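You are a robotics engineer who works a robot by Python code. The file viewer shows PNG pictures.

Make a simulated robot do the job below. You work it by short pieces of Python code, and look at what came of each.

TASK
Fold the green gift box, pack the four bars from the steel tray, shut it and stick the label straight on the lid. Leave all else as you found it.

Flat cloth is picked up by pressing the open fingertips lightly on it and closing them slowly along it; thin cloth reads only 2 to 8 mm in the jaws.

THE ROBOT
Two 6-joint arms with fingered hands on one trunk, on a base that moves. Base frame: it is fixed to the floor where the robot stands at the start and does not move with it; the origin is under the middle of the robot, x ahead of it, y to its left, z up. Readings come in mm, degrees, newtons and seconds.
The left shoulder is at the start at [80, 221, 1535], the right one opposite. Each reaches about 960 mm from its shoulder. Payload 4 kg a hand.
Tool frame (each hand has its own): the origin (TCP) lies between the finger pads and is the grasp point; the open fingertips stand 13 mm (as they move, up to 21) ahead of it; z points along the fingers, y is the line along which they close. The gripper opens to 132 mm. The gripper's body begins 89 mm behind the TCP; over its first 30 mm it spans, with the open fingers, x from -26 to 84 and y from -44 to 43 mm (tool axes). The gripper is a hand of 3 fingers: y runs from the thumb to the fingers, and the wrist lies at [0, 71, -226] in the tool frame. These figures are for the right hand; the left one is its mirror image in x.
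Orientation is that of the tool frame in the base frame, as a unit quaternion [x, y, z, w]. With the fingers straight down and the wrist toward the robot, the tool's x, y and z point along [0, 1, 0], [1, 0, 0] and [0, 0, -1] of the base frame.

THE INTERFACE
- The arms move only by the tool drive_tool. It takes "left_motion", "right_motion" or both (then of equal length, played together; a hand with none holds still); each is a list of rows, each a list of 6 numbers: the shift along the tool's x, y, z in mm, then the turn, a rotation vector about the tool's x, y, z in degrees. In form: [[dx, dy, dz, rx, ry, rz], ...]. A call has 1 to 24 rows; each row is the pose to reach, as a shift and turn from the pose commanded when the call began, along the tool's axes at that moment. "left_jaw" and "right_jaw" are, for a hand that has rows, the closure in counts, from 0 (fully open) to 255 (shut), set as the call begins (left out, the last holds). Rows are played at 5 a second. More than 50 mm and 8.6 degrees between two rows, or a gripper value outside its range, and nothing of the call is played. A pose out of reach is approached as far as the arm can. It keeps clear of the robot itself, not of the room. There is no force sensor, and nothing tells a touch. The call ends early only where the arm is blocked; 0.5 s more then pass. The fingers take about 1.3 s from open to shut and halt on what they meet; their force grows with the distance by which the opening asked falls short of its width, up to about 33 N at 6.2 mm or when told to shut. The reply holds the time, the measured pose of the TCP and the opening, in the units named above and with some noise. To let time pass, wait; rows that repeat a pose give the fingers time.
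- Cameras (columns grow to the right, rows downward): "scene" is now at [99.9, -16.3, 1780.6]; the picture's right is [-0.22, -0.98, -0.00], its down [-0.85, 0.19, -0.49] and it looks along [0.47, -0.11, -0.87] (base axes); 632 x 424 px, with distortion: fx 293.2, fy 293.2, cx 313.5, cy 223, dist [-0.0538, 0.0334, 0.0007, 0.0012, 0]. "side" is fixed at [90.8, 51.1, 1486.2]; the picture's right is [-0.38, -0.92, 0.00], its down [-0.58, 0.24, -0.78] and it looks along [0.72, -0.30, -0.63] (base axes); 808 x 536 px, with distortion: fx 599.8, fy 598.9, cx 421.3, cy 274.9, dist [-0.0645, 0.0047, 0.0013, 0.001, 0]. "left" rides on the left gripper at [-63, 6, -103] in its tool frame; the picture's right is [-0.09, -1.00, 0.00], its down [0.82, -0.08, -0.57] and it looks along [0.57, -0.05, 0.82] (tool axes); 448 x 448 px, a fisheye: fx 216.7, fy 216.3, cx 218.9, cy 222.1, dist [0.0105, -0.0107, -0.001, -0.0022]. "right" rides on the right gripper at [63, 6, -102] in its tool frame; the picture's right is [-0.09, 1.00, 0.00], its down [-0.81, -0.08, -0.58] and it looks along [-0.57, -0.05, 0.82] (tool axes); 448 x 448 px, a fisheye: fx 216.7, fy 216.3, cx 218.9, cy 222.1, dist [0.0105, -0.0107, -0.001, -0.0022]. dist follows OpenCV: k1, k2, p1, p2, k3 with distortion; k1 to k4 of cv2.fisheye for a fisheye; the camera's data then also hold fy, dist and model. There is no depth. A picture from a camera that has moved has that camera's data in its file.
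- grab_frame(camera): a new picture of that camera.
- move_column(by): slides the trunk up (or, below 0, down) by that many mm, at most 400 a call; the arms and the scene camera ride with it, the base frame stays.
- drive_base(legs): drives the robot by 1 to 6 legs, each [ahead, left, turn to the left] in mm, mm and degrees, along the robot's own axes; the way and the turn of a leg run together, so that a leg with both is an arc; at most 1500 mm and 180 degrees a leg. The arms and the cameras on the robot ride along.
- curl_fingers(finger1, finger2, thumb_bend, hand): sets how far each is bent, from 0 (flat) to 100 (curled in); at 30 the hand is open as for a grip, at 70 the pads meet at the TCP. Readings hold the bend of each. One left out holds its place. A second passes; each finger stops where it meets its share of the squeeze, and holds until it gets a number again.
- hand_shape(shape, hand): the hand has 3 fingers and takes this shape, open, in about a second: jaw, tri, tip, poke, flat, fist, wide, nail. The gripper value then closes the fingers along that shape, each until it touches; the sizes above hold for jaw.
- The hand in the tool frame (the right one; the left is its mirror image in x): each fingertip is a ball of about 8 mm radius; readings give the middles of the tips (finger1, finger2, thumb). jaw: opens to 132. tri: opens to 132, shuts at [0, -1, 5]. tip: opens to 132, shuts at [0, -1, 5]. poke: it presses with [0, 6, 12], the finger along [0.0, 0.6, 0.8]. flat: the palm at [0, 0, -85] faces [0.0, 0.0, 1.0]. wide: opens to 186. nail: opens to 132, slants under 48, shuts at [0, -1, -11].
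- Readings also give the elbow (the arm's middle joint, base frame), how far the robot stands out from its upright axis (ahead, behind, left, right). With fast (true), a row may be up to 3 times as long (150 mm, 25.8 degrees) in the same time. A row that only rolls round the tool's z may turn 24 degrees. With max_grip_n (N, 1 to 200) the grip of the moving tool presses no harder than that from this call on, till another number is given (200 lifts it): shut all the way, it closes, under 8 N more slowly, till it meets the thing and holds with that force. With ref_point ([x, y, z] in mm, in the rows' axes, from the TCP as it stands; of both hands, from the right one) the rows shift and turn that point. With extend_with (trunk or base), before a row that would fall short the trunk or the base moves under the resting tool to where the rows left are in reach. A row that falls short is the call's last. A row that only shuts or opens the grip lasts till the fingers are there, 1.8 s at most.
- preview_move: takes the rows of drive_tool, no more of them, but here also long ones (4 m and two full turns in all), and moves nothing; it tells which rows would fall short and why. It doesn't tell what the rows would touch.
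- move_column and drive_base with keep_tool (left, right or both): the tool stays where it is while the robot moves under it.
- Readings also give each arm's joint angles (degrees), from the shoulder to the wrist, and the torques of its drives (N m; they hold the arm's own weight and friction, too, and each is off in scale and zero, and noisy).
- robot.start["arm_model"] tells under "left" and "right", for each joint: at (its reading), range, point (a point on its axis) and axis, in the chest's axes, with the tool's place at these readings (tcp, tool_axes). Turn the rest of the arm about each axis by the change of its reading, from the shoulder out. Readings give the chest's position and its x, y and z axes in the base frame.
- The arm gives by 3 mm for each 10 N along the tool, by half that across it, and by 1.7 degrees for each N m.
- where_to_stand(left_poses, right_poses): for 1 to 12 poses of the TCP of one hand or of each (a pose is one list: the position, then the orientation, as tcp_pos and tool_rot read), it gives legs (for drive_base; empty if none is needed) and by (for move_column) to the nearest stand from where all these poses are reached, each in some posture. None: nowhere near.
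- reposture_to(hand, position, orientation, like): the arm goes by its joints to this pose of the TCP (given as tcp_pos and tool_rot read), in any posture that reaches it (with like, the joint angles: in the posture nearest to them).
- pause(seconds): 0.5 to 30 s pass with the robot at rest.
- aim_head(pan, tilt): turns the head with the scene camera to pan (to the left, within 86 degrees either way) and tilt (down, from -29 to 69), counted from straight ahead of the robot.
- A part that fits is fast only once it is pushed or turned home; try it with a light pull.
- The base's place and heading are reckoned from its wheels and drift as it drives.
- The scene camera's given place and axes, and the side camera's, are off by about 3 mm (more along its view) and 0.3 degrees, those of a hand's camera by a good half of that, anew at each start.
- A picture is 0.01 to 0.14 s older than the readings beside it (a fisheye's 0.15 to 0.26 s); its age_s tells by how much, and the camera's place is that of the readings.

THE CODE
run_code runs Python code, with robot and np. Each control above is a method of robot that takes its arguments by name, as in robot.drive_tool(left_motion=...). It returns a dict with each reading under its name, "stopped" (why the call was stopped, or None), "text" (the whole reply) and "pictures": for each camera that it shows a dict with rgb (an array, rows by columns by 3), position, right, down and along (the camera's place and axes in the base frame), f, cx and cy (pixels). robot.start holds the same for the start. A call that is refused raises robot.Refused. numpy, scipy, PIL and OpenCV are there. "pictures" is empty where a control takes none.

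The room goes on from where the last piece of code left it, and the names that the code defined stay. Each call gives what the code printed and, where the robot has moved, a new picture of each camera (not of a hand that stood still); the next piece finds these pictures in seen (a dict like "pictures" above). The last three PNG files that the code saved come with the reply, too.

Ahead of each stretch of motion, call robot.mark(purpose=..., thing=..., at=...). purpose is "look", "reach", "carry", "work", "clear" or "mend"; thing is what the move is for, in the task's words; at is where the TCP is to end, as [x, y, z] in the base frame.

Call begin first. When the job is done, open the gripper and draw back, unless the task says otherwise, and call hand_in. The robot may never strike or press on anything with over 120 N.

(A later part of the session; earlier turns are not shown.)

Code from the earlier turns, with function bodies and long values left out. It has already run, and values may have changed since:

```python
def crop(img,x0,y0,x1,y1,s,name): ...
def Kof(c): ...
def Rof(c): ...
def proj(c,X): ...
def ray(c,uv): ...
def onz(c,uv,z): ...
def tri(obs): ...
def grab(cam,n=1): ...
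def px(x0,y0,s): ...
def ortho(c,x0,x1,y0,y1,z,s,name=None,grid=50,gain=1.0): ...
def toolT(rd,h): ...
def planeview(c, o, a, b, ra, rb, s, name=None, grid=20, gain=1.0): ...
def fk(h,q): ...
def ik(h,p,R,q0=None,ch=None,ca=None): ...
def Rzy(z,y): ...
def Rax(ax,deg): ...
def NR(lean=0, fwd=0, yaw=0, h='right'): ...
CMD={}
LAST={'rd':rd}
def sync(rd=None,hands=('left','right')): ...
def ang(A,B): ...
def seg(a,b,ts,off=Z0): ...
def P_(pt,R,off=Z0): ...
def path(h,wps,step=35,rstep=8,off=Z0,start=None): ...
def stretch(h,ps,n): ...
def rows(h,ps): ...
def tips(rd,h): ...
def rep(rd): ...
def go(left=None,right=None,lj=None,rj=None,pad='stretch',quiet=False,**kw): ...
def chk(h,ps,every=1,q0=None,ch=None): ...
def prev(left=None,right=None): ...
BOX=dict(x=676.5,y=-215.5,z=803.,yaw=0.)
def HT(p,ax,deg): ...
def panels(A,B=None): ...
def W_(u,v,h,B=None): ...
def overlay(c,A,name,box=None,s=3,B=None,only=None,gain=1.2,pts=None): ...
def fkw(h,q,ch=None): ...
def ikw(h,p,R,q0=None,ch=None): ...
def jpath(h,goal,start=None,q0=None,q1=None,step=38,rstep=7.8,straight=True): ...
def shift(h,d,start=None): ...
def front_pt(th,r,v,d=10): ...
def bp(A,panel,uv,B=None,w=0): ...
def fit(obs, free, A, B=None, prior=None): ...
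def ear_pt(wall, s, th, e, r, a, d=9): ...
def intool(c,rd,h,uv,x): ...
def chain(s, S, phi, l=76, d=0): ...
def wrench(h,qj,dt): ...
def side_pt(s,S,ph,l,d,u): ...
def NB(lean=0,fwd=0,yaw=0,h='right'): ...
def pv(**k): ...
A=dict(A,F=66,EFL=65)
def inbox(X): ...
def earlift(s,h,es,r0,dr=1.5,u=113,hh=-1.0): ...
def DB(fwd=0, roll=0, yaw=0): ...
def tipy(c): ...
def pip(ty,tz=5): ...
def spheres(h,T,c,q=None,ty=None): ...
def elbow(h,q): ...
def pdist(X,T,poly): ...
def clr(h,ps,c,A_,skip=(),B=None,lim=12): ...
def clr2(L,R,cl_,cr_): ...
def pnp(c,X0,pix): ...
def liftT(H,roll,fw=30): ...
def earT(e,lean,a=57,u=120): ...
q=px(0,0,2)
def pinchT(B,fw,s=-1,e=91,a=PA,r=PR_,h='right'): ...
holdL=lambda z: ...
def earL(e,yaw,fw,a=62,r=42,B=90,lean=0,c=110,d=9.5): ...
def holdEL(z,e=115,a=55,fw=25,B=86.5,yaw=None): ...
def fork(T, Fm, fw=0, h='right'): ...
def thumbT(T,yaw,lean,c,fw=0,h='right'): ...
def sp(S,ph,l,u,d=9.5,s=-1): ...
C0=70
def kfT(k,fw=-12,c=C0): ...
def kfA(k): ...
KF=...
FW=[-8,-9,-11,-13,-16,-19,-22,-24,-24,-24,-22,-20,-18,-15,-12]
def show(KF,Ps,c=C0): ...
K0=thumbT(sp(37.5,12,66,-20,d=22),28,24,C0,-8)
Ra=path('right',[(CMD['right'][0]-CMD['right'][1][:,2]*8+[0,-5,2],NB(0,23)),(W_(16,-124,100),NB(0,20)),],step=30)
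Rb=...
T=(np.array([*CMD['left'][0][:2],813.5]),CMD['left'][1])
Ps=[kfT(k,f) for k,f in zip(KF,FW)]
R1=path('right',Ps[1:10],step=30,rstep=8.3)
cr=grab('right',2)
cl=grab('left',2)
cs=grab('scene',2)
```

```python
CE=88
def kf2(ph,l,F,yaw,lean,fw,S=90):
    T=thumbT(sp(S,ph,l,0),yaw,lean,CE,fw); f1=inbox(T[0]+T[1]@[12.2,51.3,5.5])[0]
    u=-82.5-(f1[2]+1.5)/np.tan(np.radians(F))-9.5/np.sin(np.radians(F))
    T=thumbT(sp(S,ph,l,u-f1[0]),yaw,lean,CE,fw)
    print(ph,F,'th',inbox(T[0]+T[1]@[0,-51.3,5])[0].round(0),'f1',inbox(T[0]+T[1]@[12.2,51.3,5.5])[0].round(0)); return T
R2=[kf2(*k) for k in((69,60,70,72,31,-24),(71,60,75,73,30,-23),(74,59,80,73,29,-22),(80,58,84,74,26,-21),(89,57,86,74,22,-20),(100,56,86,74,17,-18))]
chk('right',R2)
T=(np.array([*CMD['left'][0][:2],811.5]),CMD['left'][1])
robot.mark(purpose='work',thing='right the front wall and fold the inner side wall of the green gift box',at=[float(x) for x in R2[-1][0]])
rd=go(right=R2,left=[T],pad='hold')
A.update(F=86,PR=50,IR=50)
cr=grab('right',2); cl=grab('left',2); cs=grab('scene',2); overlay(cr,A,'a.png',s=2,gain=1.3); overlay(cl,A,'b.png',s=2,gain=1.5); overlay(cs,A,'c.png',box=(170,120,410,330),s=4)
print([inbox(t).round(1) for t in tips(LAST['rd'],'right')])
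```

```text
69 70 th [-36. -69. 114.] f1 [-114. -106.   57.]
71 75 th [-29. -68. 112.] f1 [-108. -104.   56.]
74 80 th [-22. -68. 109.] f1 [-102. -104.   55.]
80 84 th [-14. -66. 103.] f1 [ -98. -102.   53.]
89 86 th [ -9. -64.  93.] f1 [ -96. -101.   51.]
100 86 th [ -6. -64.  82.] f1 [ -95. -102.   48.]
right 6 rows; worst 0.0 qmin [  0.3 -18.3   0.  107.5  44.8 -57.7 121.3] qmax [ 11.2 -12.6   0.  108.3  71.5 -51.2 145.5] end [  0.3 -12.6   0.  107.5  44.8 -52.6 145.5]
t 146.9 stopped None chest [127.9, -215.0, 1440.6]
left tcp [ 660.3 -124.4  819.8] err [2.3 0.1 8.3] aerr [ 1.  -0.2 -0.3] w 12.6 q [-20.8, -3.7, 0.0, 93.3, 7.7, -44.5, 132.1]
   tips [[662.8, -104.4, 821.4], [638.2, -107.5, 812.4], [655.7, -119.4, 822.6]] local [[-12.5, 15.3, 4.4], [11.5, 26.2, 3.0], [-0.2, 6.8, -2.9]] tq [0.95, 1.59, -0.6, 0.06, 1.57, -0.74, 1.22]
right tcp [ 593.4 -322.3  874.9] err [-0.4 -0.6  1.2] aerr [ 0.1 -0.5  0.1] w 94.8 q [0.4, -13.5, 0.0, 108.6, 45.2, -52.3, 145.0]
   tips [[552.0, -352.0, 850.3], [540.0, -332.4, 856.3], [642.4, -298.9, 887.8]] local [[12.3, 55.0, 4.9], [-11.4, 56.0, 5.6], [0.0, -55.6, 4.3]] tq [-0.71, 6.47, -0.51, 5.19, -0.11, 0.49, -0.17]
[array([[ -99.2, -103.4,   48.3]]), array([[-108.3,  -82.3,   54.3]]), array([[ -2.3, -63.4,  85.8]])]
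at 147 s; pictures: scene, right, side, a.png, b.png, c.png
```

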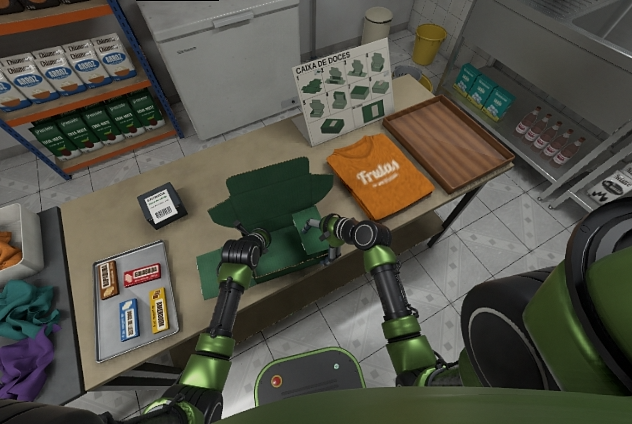

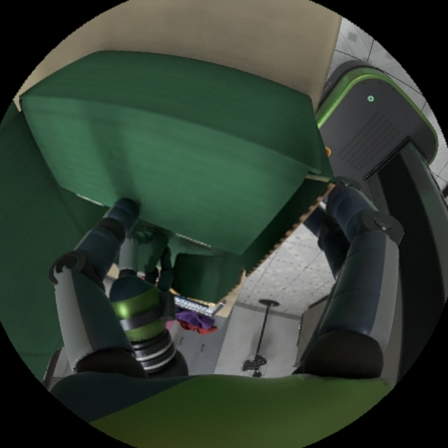

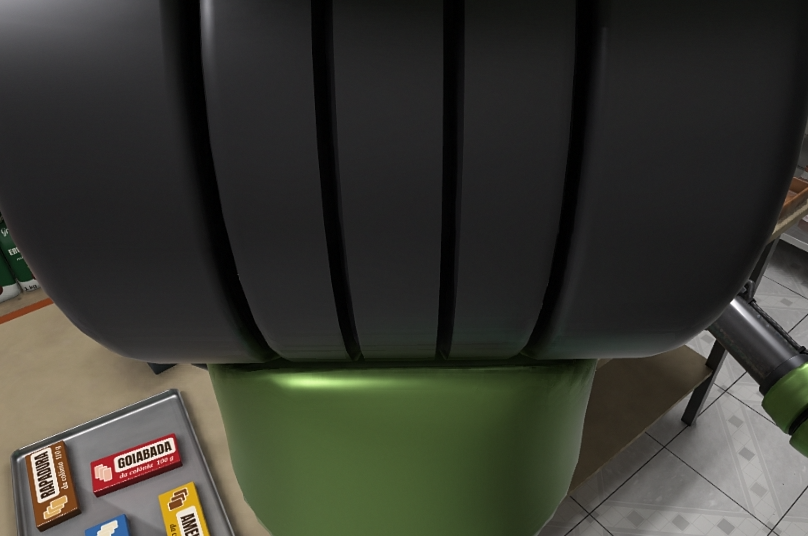

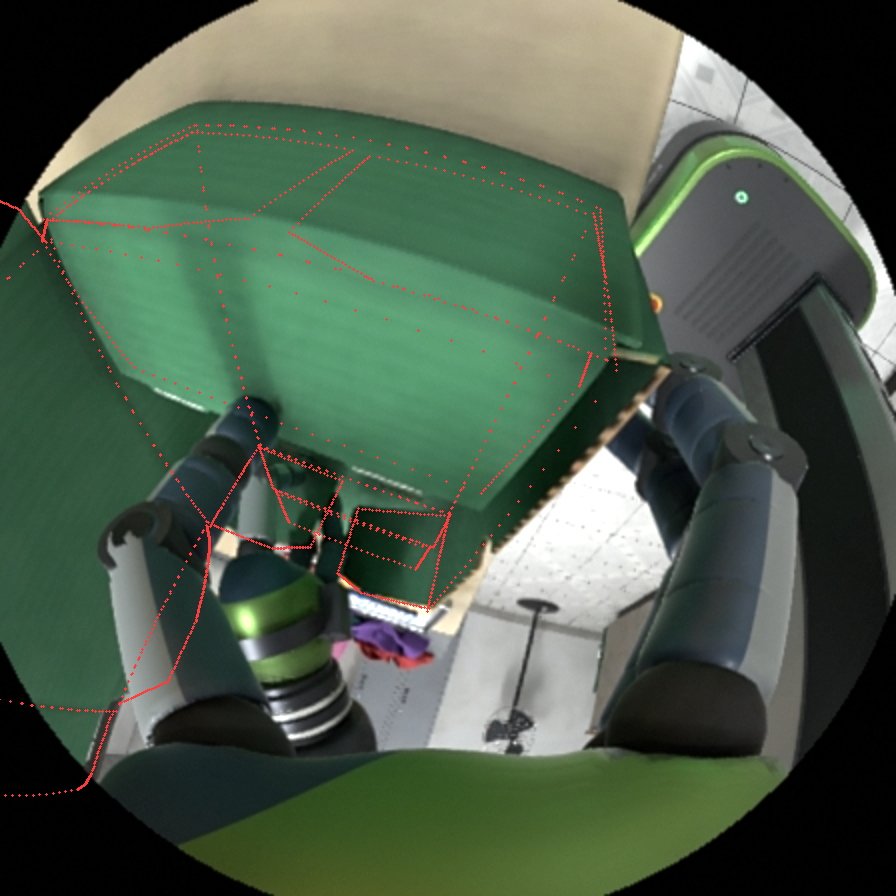

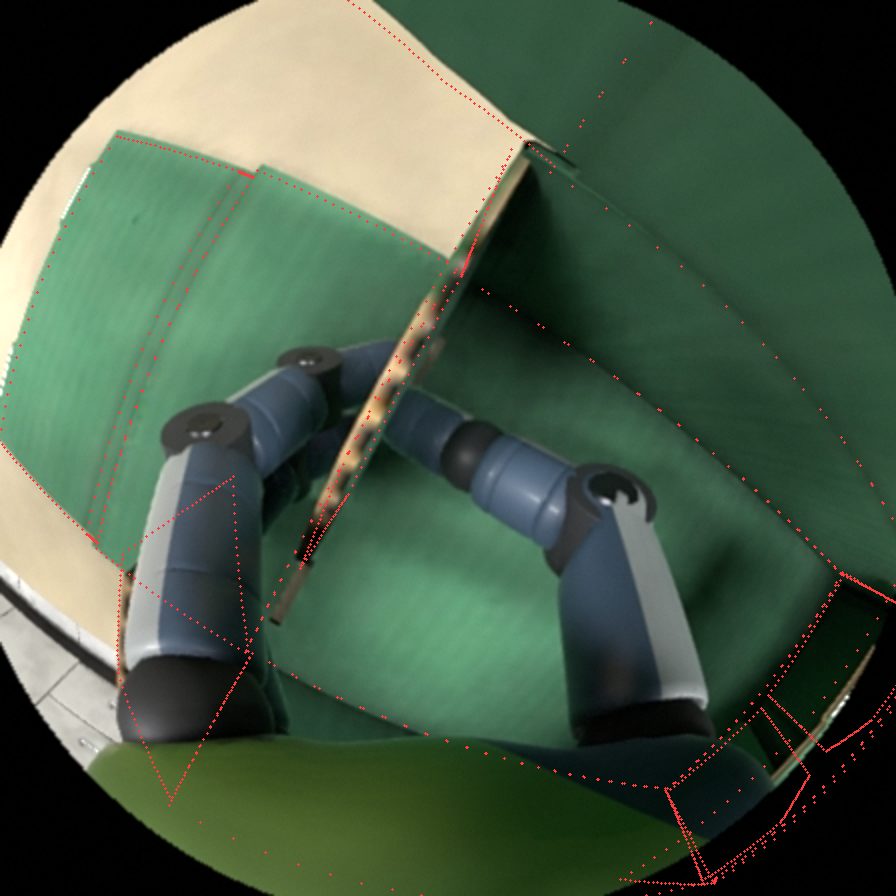

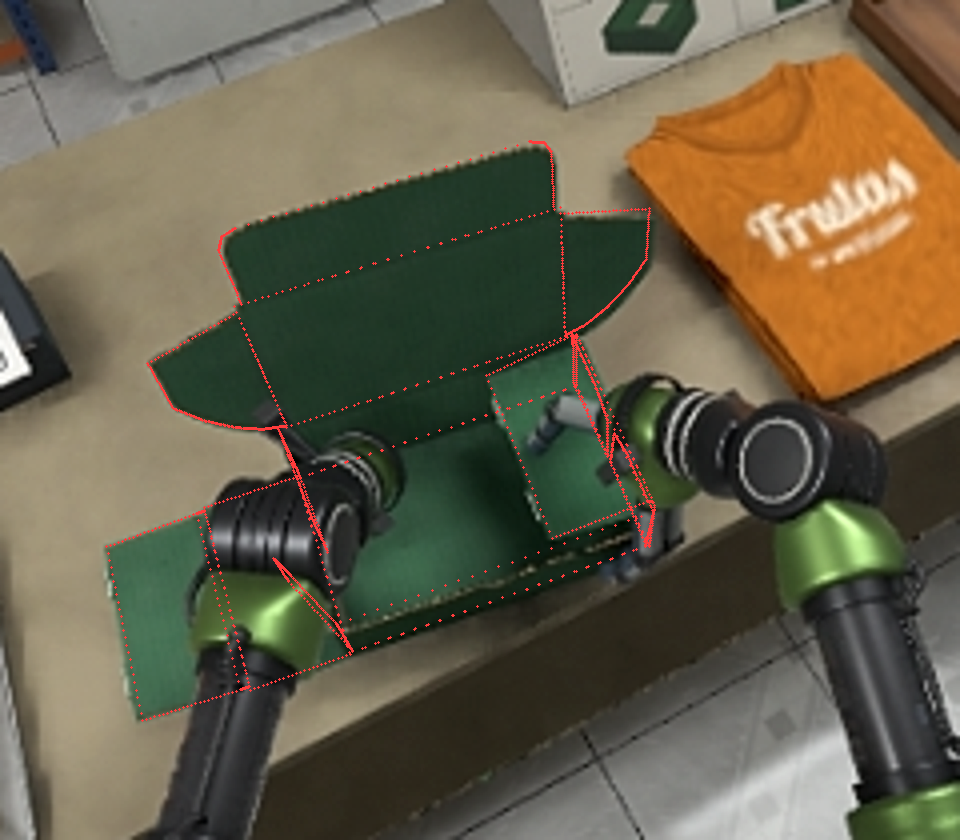

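```python
overlay(cr,None,'a.png',box=(220,80,360,270),s=6,gain=2); overlay(cl,None,'b.png',box=(340,260,448,420),s=7,gain=3)
obs=[(cr,'F',(-160,-123.5),q(664,370)),(cr,'F',((-160,-123.5),(-160,123.5)),q(570,462)),(cr,'F',((-160,-123.5),(-160,123.5)),q(500,540)),(cr,'IR',(-76.5,-289),q(482,511)),(cr,'IR',(76.5,-289),q(119,373)),(cr,'SR',(-82.5,-206),q(637,345)),(cr,'SR',(82.5,-206),q(42,203)),(cr,'SR',(-82.5,-126),q(618,196)),(cr,'SR',(82.5,-126),q(192,107))]
A2,B2=fit(obs,['x','y','SR','PR','IR','F'],A); overlay(cr,A2,'c.png',s=2,B=B2)
```

```text
{'x': 634.6, 'y': -243.5, 'SR': 90.8, 'PR': 37.8, 'IR': 55.0, 'F': 83.5} rms 1.02 max 2.0
at 147 s; pictures: a.png, b.png, c.png
```

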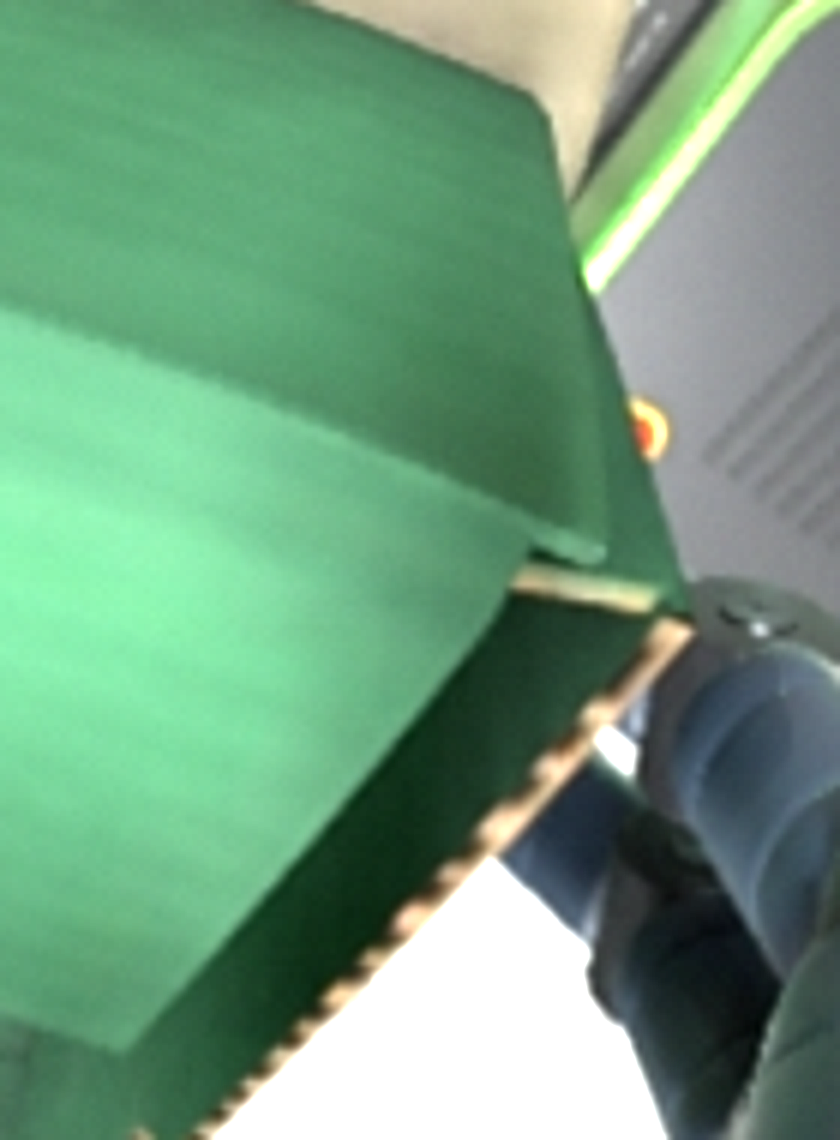

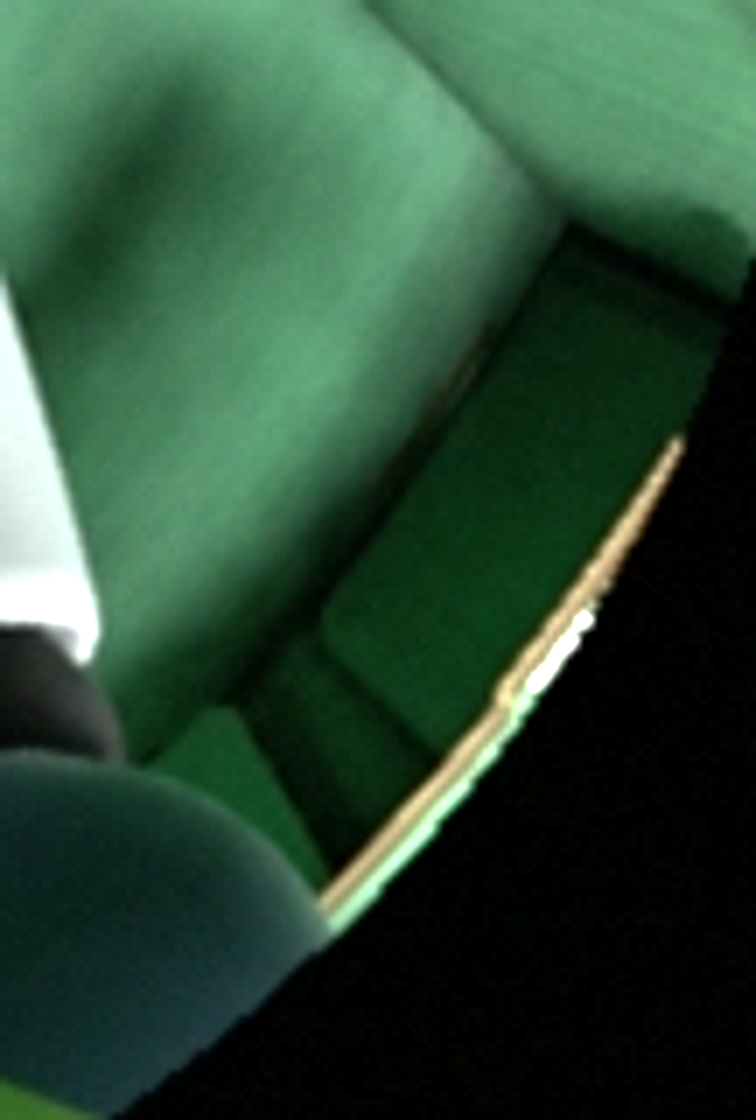

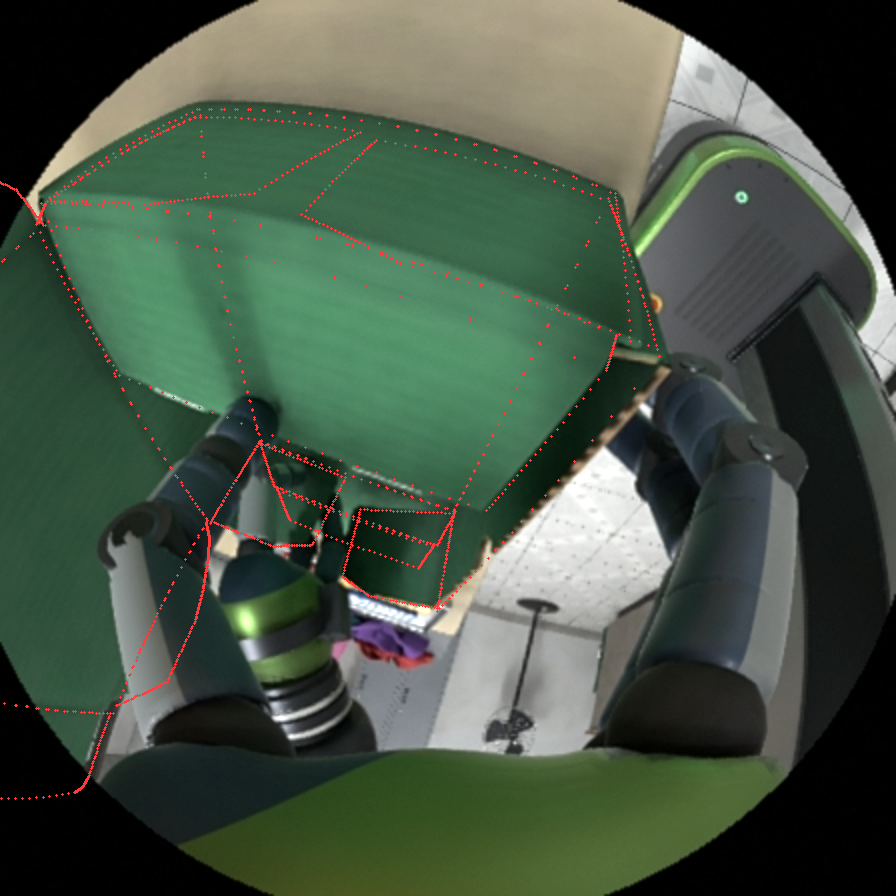

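```python
BOX.update(x=635.2,y=-241.5); CE=72
def kf2(ph,l,F,yaw,lean,fw,S=90):
    T=thumbT(sp(S,ph,l,0),yaw,lean,CE,fw); f1=inbox(T[0]+T[1]@[12.2,55.5,5.2])[0]
    u=-82-(f1[2]+1.5)/np.tan(np.radians(F))-9.5/np.sin(np.radians(F))
    T=thumbT(sp(S,ph,l,u-f1[0]),yaw,lean,CE,fw)
    print(ph,F,'th',inbox(T[0]+T[1]@[0,-55.5,5])[0].round(0),'f1',inbox(T[0]+T[1]@[12.2,55.5,5.2])[0].round(0)); return T
print([inbox(t).round(1) for t in tips(LAST['rd'],'right')])
R3=[kf2(*k) for k in((102,60,86,74,15,-17),(111,58,87,74,12,-15),(121,57,87,75,9,-13),(131,57,87,76,7,-11),(140,57,87,78,4,-9))]
chk('right',R3); clr('right',R3,CE,[dict(A,F=87,PR=p/2,IR=p/2) for p in(102,111,121,131,140)])
rd=go(right=R3)
A.update(F=87,PR=70,IR=70)
cr=grab('right',2); cl=grab('left',2); cs=grab('scene',2); overlay(cr,A,'a.png',s=2,gain=1.3); overlay(cl,A,'b.png',s=2,gain=1.5); overlay(cs,A,'c.png',box=(170,120,410,330),s=4)
print([inbox(t).round(1) for t in tips(LAST['rd'],'right')])
```

```text
[array([[-97.7, -97.9,  48.3]]), array([[-106.9,  -76.8,   54.3]]), array([[ -0.9, -57.9,  85.8]])]
102 86 th [  4. -60.  79.] f1 [ -95. -100.   47.]
111 87 th [  7. -63.  70.] f1 [ -94. -104.   44.]
121 87 th [  9. -66.  60.] f1 [ -94. -106.   40.]
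131 87 th [ 10. -70.  51.] f1 [ -93. -109.   35.]
140 87 th [ 12. -76.  43.] f1 [ -93. -110.   33.]
right 5 rows; worst 0.0 qmin [ -6.8 -11.2   0.  103.   19.8 -55.4 148. ] qmax [ -0.4  -7.    0.  106.7  41.5 -53.5 164.4] end [ -6.8  -7.    0.  103.   19.8 -55.4 164.4]
right clear {'F': (1.5, 4, 'f10'), 'IR': (-1.5, 0, 'th0'), 'EFR': (7.2, 4, 'f12'), 'SR': (8.6, 4, 'f15'), 'PR': (8.1, 4, 'f15')}
t 148.5 stopped None chest [128.4, -214.8, 1440.6]
left tcp [ 660.3 -124.6  819.7] err [ 2.3 -0.1  8.2] aerr [0.9 0.  0.1] w 12.6 q [-20.8, -3.7, 0.0, 93.4, 7.6, -44.5, 132.3]
   tips [[662.7, -104.6, 821.3], [638.0, -107.9, 812.4], [655.6, -119.6, 822.5]] local [[-12.5, 15.3, 4.4], [11.5, 26.2, 3.0], [-0.2, 6.8, -2.9]] tq [1.53, 1.3, -0.74, 0.71, 1.22, -0.61, 1.02]
right tcp [ 605.5 -335.8  847.6] err [-0.3 -1.5  1.6] aerr [ 0.2 -0.3 -0.2] w 96.3 q [-6.8, -7.8, 0.0, 104.3, 19.9, -55.5, 164.5]
   tips [[556.3, -365.1, 836.8], [549.1, -343.2, 839.7], [657.7, -315.7, 847.1]] local [[11.8, 56.9, 4.8], [-11.4, 56.0, 5.6], [-0.5, -55.7, 4.8]] tq [-0.61, 8.26, -0.59, 5.5, -0.32, 0.49, -0.15]
[array([[ -95.3, -111.4,   34.8]]), array([[-99.4, -88.7,  37.7]]), array([[ 12. , -76.6,  45.1]])]
at 148 s; pictures: scene, right, side, a.png, b.png, c.png
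```

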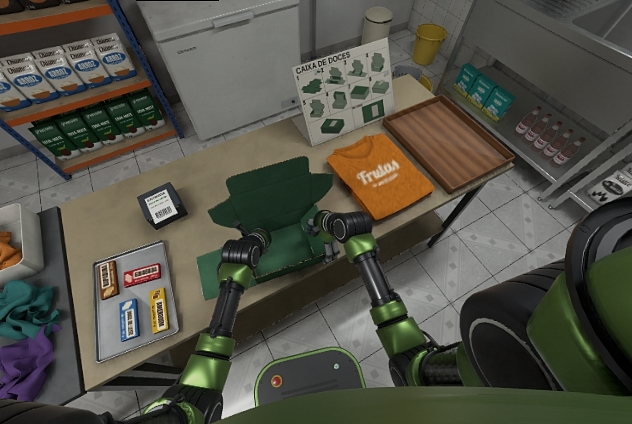

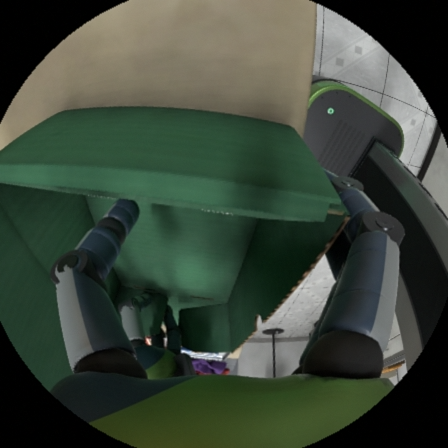

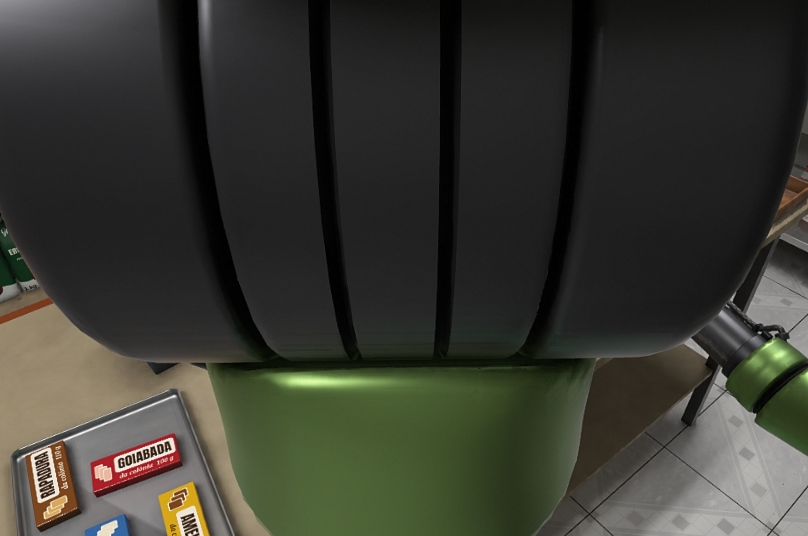

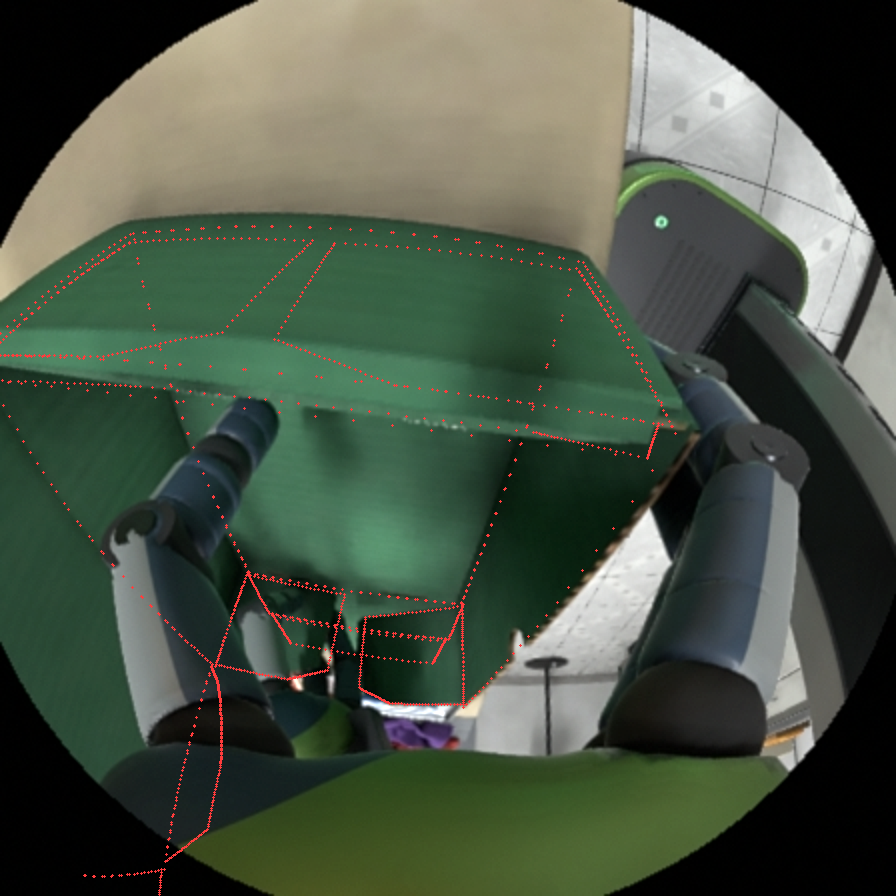

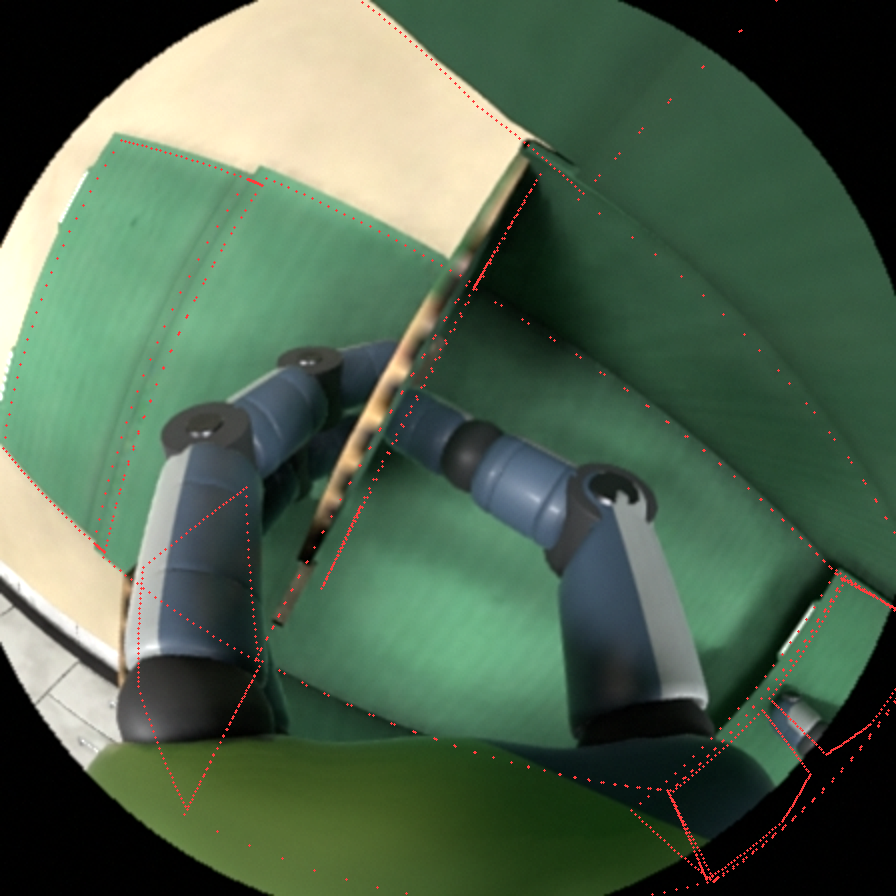

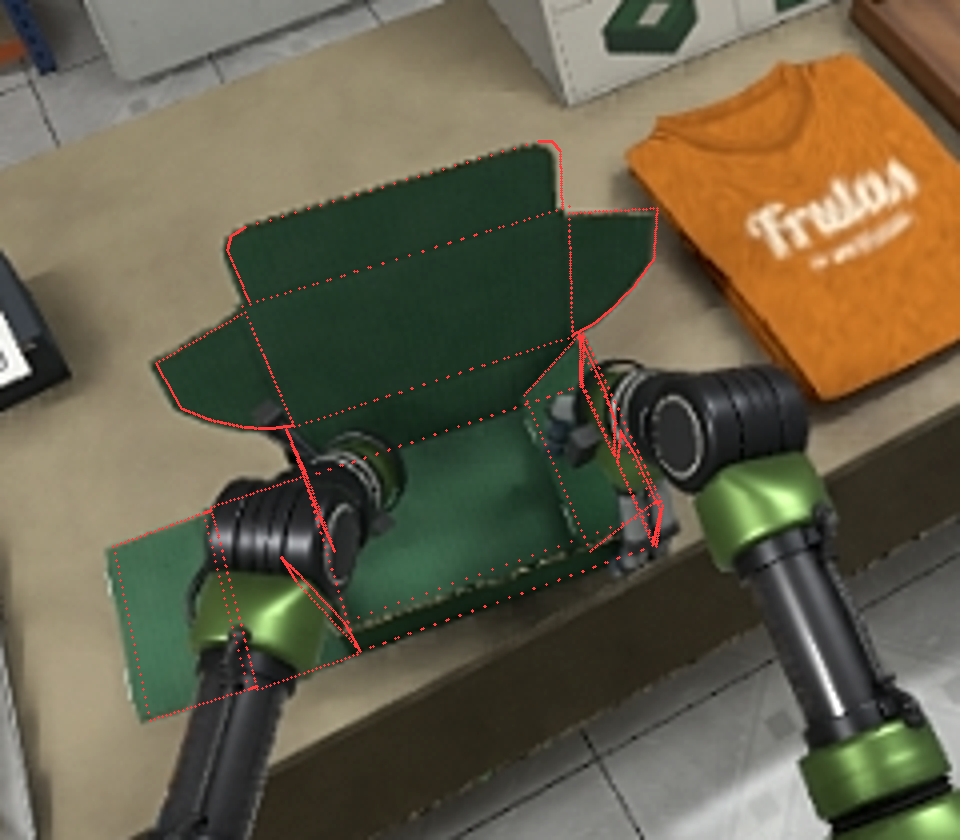

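```python
W4=[(143,56,3,74,4,-8),(146,55,-4,66,4,-6),(148,54,-8,58,4,-4),(150,54,-9,50,4,-2),(152,53,-9,42,4,0),(153,53,-8,34,4,2),(154,52,-7,26,3,5)]
R4=[thumbT(sp(90,p,l,u),y,ln,CE,fw) for p,l,u,y,ln,fw in W4]
W5=[(154,52,-6,18,2,8,CE),(154,52,-5,10,1,10,105),(154,52,-5,3,0,12,140),(154,52,-5,0,0,12,170)]
R5=[thumbT(sp(90,p,l,u),y,ln,c,fw) for p,l,u,y,ln,fw,c in W5]
R4=path('right',R4,step=40,rstep=8.5); R5=path('right',R5,step=40,rstep=8.5,start=R4[-1]); print(len(R4),len(R5))
chk('right',R4+R5); clr('right',R4,CE,dict(A,F=85),skip=('IR',)); clr('right',R5,170,dict(A,F=85),skip=('IR',)); clr2([CMD['left']],R4+R5,230,CE)
if pv(right=R4+R5):
    robot.mark(purpose='work',thing='fold the inner right wall of the green gift box down over the ears',at=[float(x) for x in R5[-1][0]])
    rd=go(right=R4,quiet=True); print([inbox(t).round(1) for t in tips(rd,'right')])
    rd=go(right=R5,rj=170); print([inbox(t).round(1) for t in tips(rd,'right')])
    A.update(F=85,PR=77,IR=77)
    cr=grab('right',2); cl=grab('left',2); cs=grab('scene',2); overlay(cr,A,'a.png',s=2,gain=1.5); overlay(cl,None,'b.png',box=(320,250,448,420),s=6,gain=2); overlay(cs,None,'c.png',box=(170,120,410,330),s=4,gain=1.5)
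```

```text
7 4
right 11 rows; worst 0.0 qmin [ -5.4  -7.9   0.   91.7  22.9 -90.3  79.7] qmax [  2.9   3.6   0.  103.7  41.3 -57.  158.1] end [ -0.1   3.6   0.   91.7  41.3 -90.3  79.7]
right clear {'F': (7.4, 0, 'f10'), 'EFR': (7.8, 0, 'f10'), 'SR': (9.8, 0, 'f10')}
right clear {'EFR': (2.1, 0, 'th0'), 'SR': (4.6, 0, 'th0')}
hands (94.5, 10, 'palm', 'th4')
every row is in reach
[array([[ -45.8, -194.3,   30.8]]), array([[ -66.1, -183.4,   27.9]]), array([[ -8.3, -87.6,  36.9]])]
t 151.7 stopped None chest [128.1, -214.5, 1440.7]
left tcp [ 660.4 -124.6  819.6] err [ 2.4 -0.1  8.1] aerr [0.9 0.  0.1] w 12.6 q [-20.8, -3.7, 0.0, 93.4, 7.6, -44.6, 132.3]
   tips [[662.8, -104.6, 821.2], [638.1, -107.9, 812.3], [655.7, -119.6, 822.4]] local [[-12.5, 15.3, 4.4], [11.5, 26.2, 3.0], [-0.2, 6.8, -2.9]] tq [2.19, 1.58, -0.79, -0.02, 0.84, -0.64, 0.95]
right tcp [ 645.9 -361.1  843.6] err [ 0.2 -1.6 -0.4] aerr [0.3 0.1 0. ] w 69.4 q [0.0, 3.0, 0.0, 92.8, 41.5, -90.6, 79.7]
   tips [[661.8, -387.7, 840.7], [640.3, -392.7, 835.9], [639.6, -306.9, 839.3]] local [[11.2, 28.6, 5.2], [-11.3, 30.6, 5.3], [0.3, -54.5, 4.8]] tq [-0.32, 11.71, -0.51, 5.85, 0.18, 0.26, -0.15]
[array([[   6.1, -148.5,   38.7]]), array([[ -15.9, -150.5,   33.9]]), array([[ -4.7, -65.4,  37.3]])]
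at 154 s; pictures: scene, right, side, a.png, b.png, c.png
```

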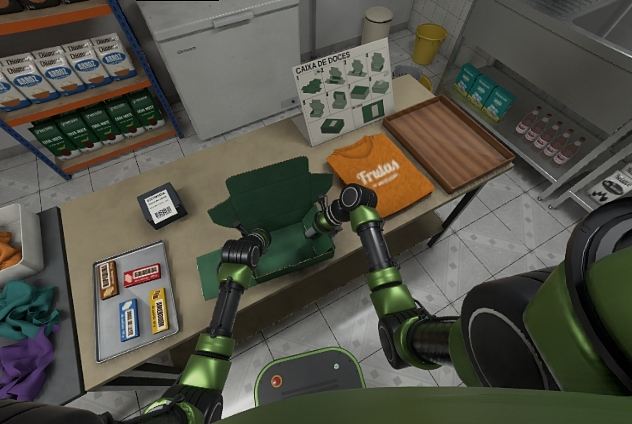

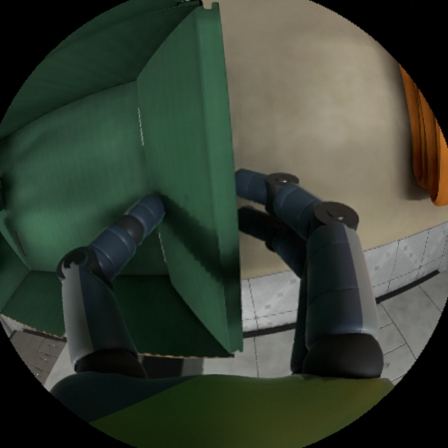

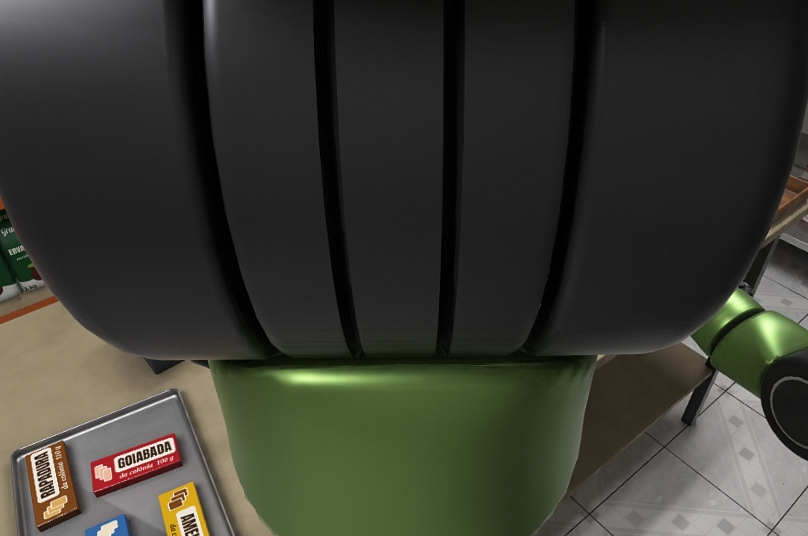

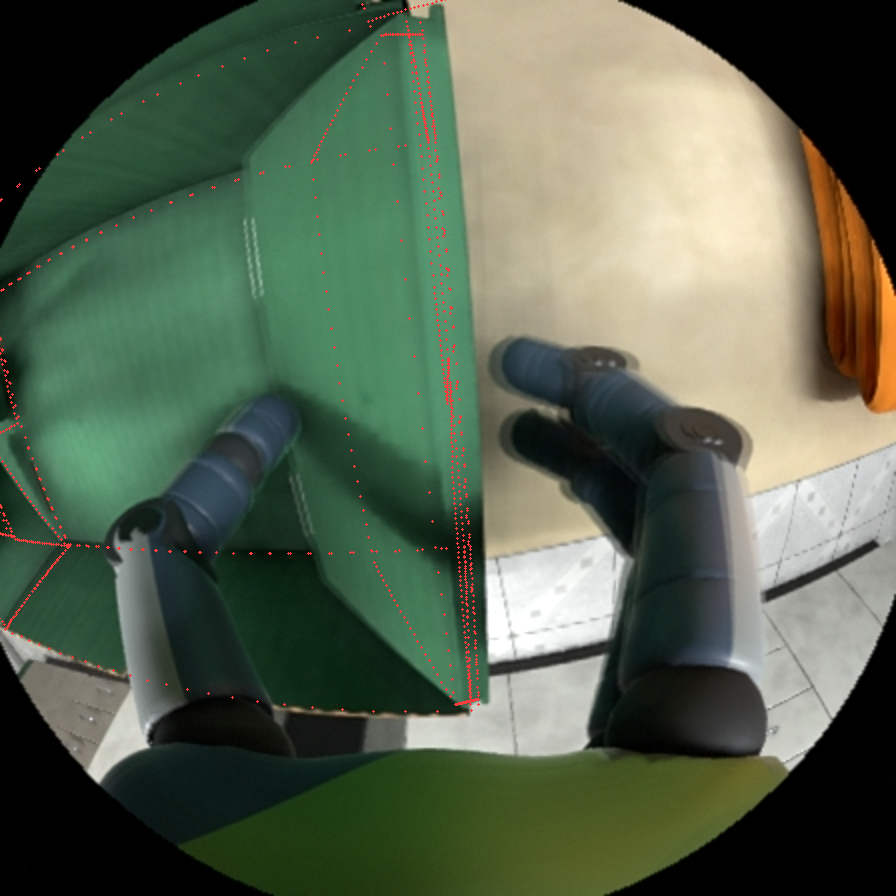

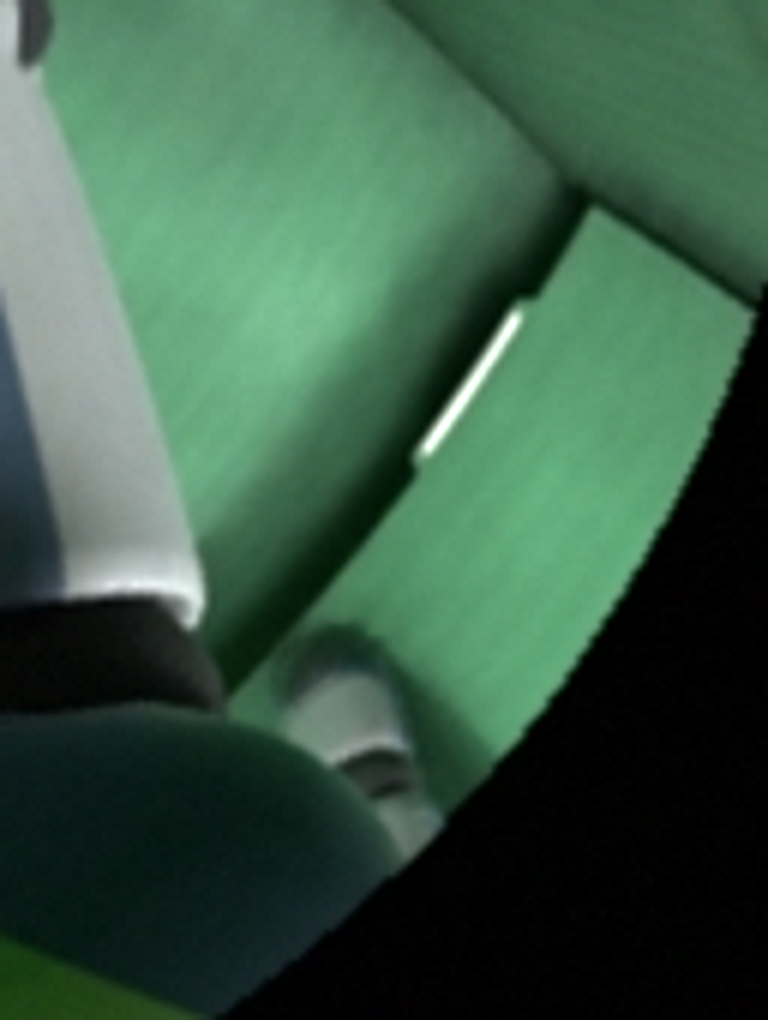

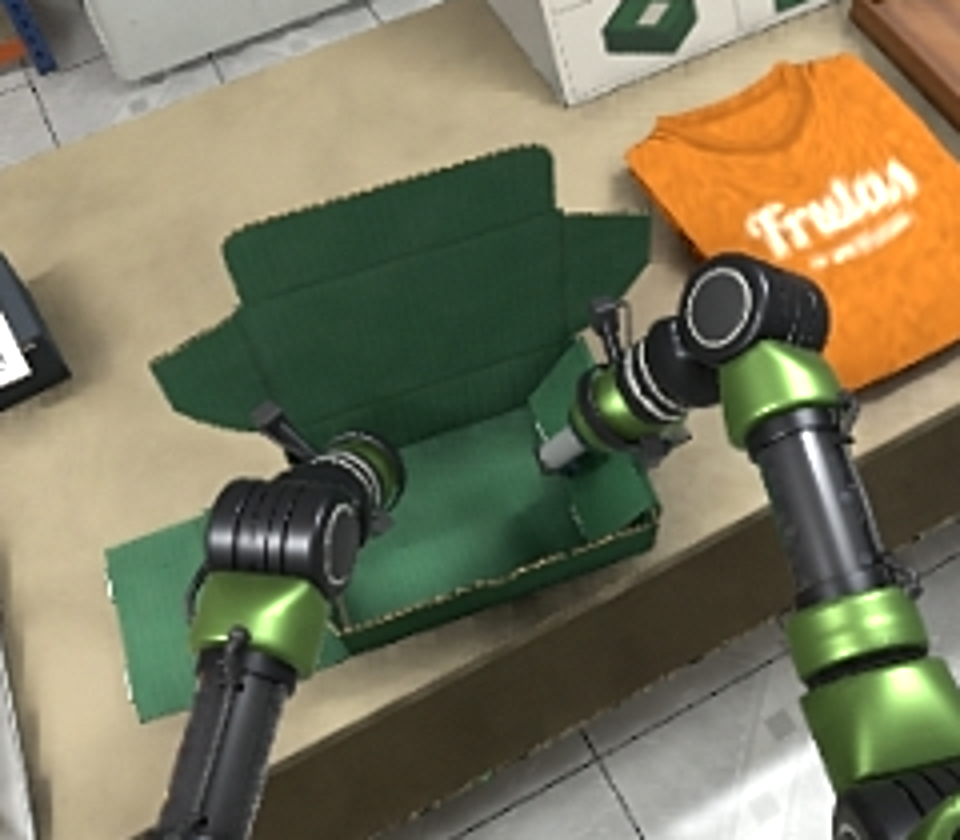

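```python
robot.mark(purpose='work',thing='press the inner right wall of the green gift box out against the ears',at=[float(x) for x in CMD['right'][0]])
rd=go(right=[CMD['right']],rj=255); print(rd['text'][:300]); print([inbox(t).round(1) for t in tips(rd,'right')])
cr=grab('right',1); cl=grab('left',1); A.update(PR=90,IR=90); overlay(cr,None,'a.png',s=2,gain=1.5); overlay(cl,None,'b.png',box=(320,250,448,420),s=6,gain=2)
rd=robot.preview_move(right_motion=[[0,0,0,0,0,0]]); print([l for l in rd['text'].split('\n')][:6])
```

```text
t 154.7 stopped None chest [129.6, -215.6, 1440.1]
left tcp [ 660.5 -124.5  819.6] err [2.5 0.  8.1] aerr [ 1.1 -0.   0. ] w 12.8 q [-20.7, -3.7, 0.0, 93.4, 7.7, -44.6, 132.1]
   tips [[662.9, -104.5, 821.3], [638.3, -107.7, 812.3], [655.8, -119.5, 822.4]] local [[-12.5, 15.3, 4.4], [11.5, 26.2, 3.0], [-0.2, 6.8, -2.9]] tq [0.77, 1.55, -0.53, 0.32, 1.59, -0.52, 1.12]
right tcp [ 646.4 -365.   843. ] err [ 0.7 -5.5 -1. ] aerr [ 0.1 -0.2 -0.1] w 27.2 q [0.2, 3.0, 0.0, 92.8, 41.3, -90.6, 79.7]
   tips [[661.1, -374.1, 840.6], [637.4, -377.6, 836.6], [642.9, -335.2, 839.4]] local [[12.5, 11.0, 5.1], [-11.8, 11.3, 4.0], [-0.2, -30.0, 3.7]] tq [-3.45, 10.32, -0.6, 5.7, 2.01, -0.25, -0.18]
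clock: 154.7
left_tcp_pos: [660.5, -124.5, 819.6]
left_tool_rot: [-0.283, 0.933, 0.072, 0.21]
left_width: 12.8
left_shape: jaw
left_bend: [66.0, 60.0, 77.0]
left_fingertips: [[-12.5, 15.3, 4.4], [11.5, 26.2, 3.0], [-0.2, 6.8, -2.9]]
left_joint angles: [-20.7, -3.7, 0.0, 93.4, 7.7, -44.6, 132.1]
left
[array([[   7.2, -134.9,   38.6]]), array([[ -16.7, -135.1,   34.6]]), array([[ -5.4, -93.9,  37.4]])]
['every row is in reach', 'right fingertips at the last pose, as now bent (base frame): [[659.0, -367.0, 842.0], [636.0, -372.0, 837.0], [642.0, -334.0, 841.0]]']
at 156 s; pictures: scene, right, side, a.png, b.png
```

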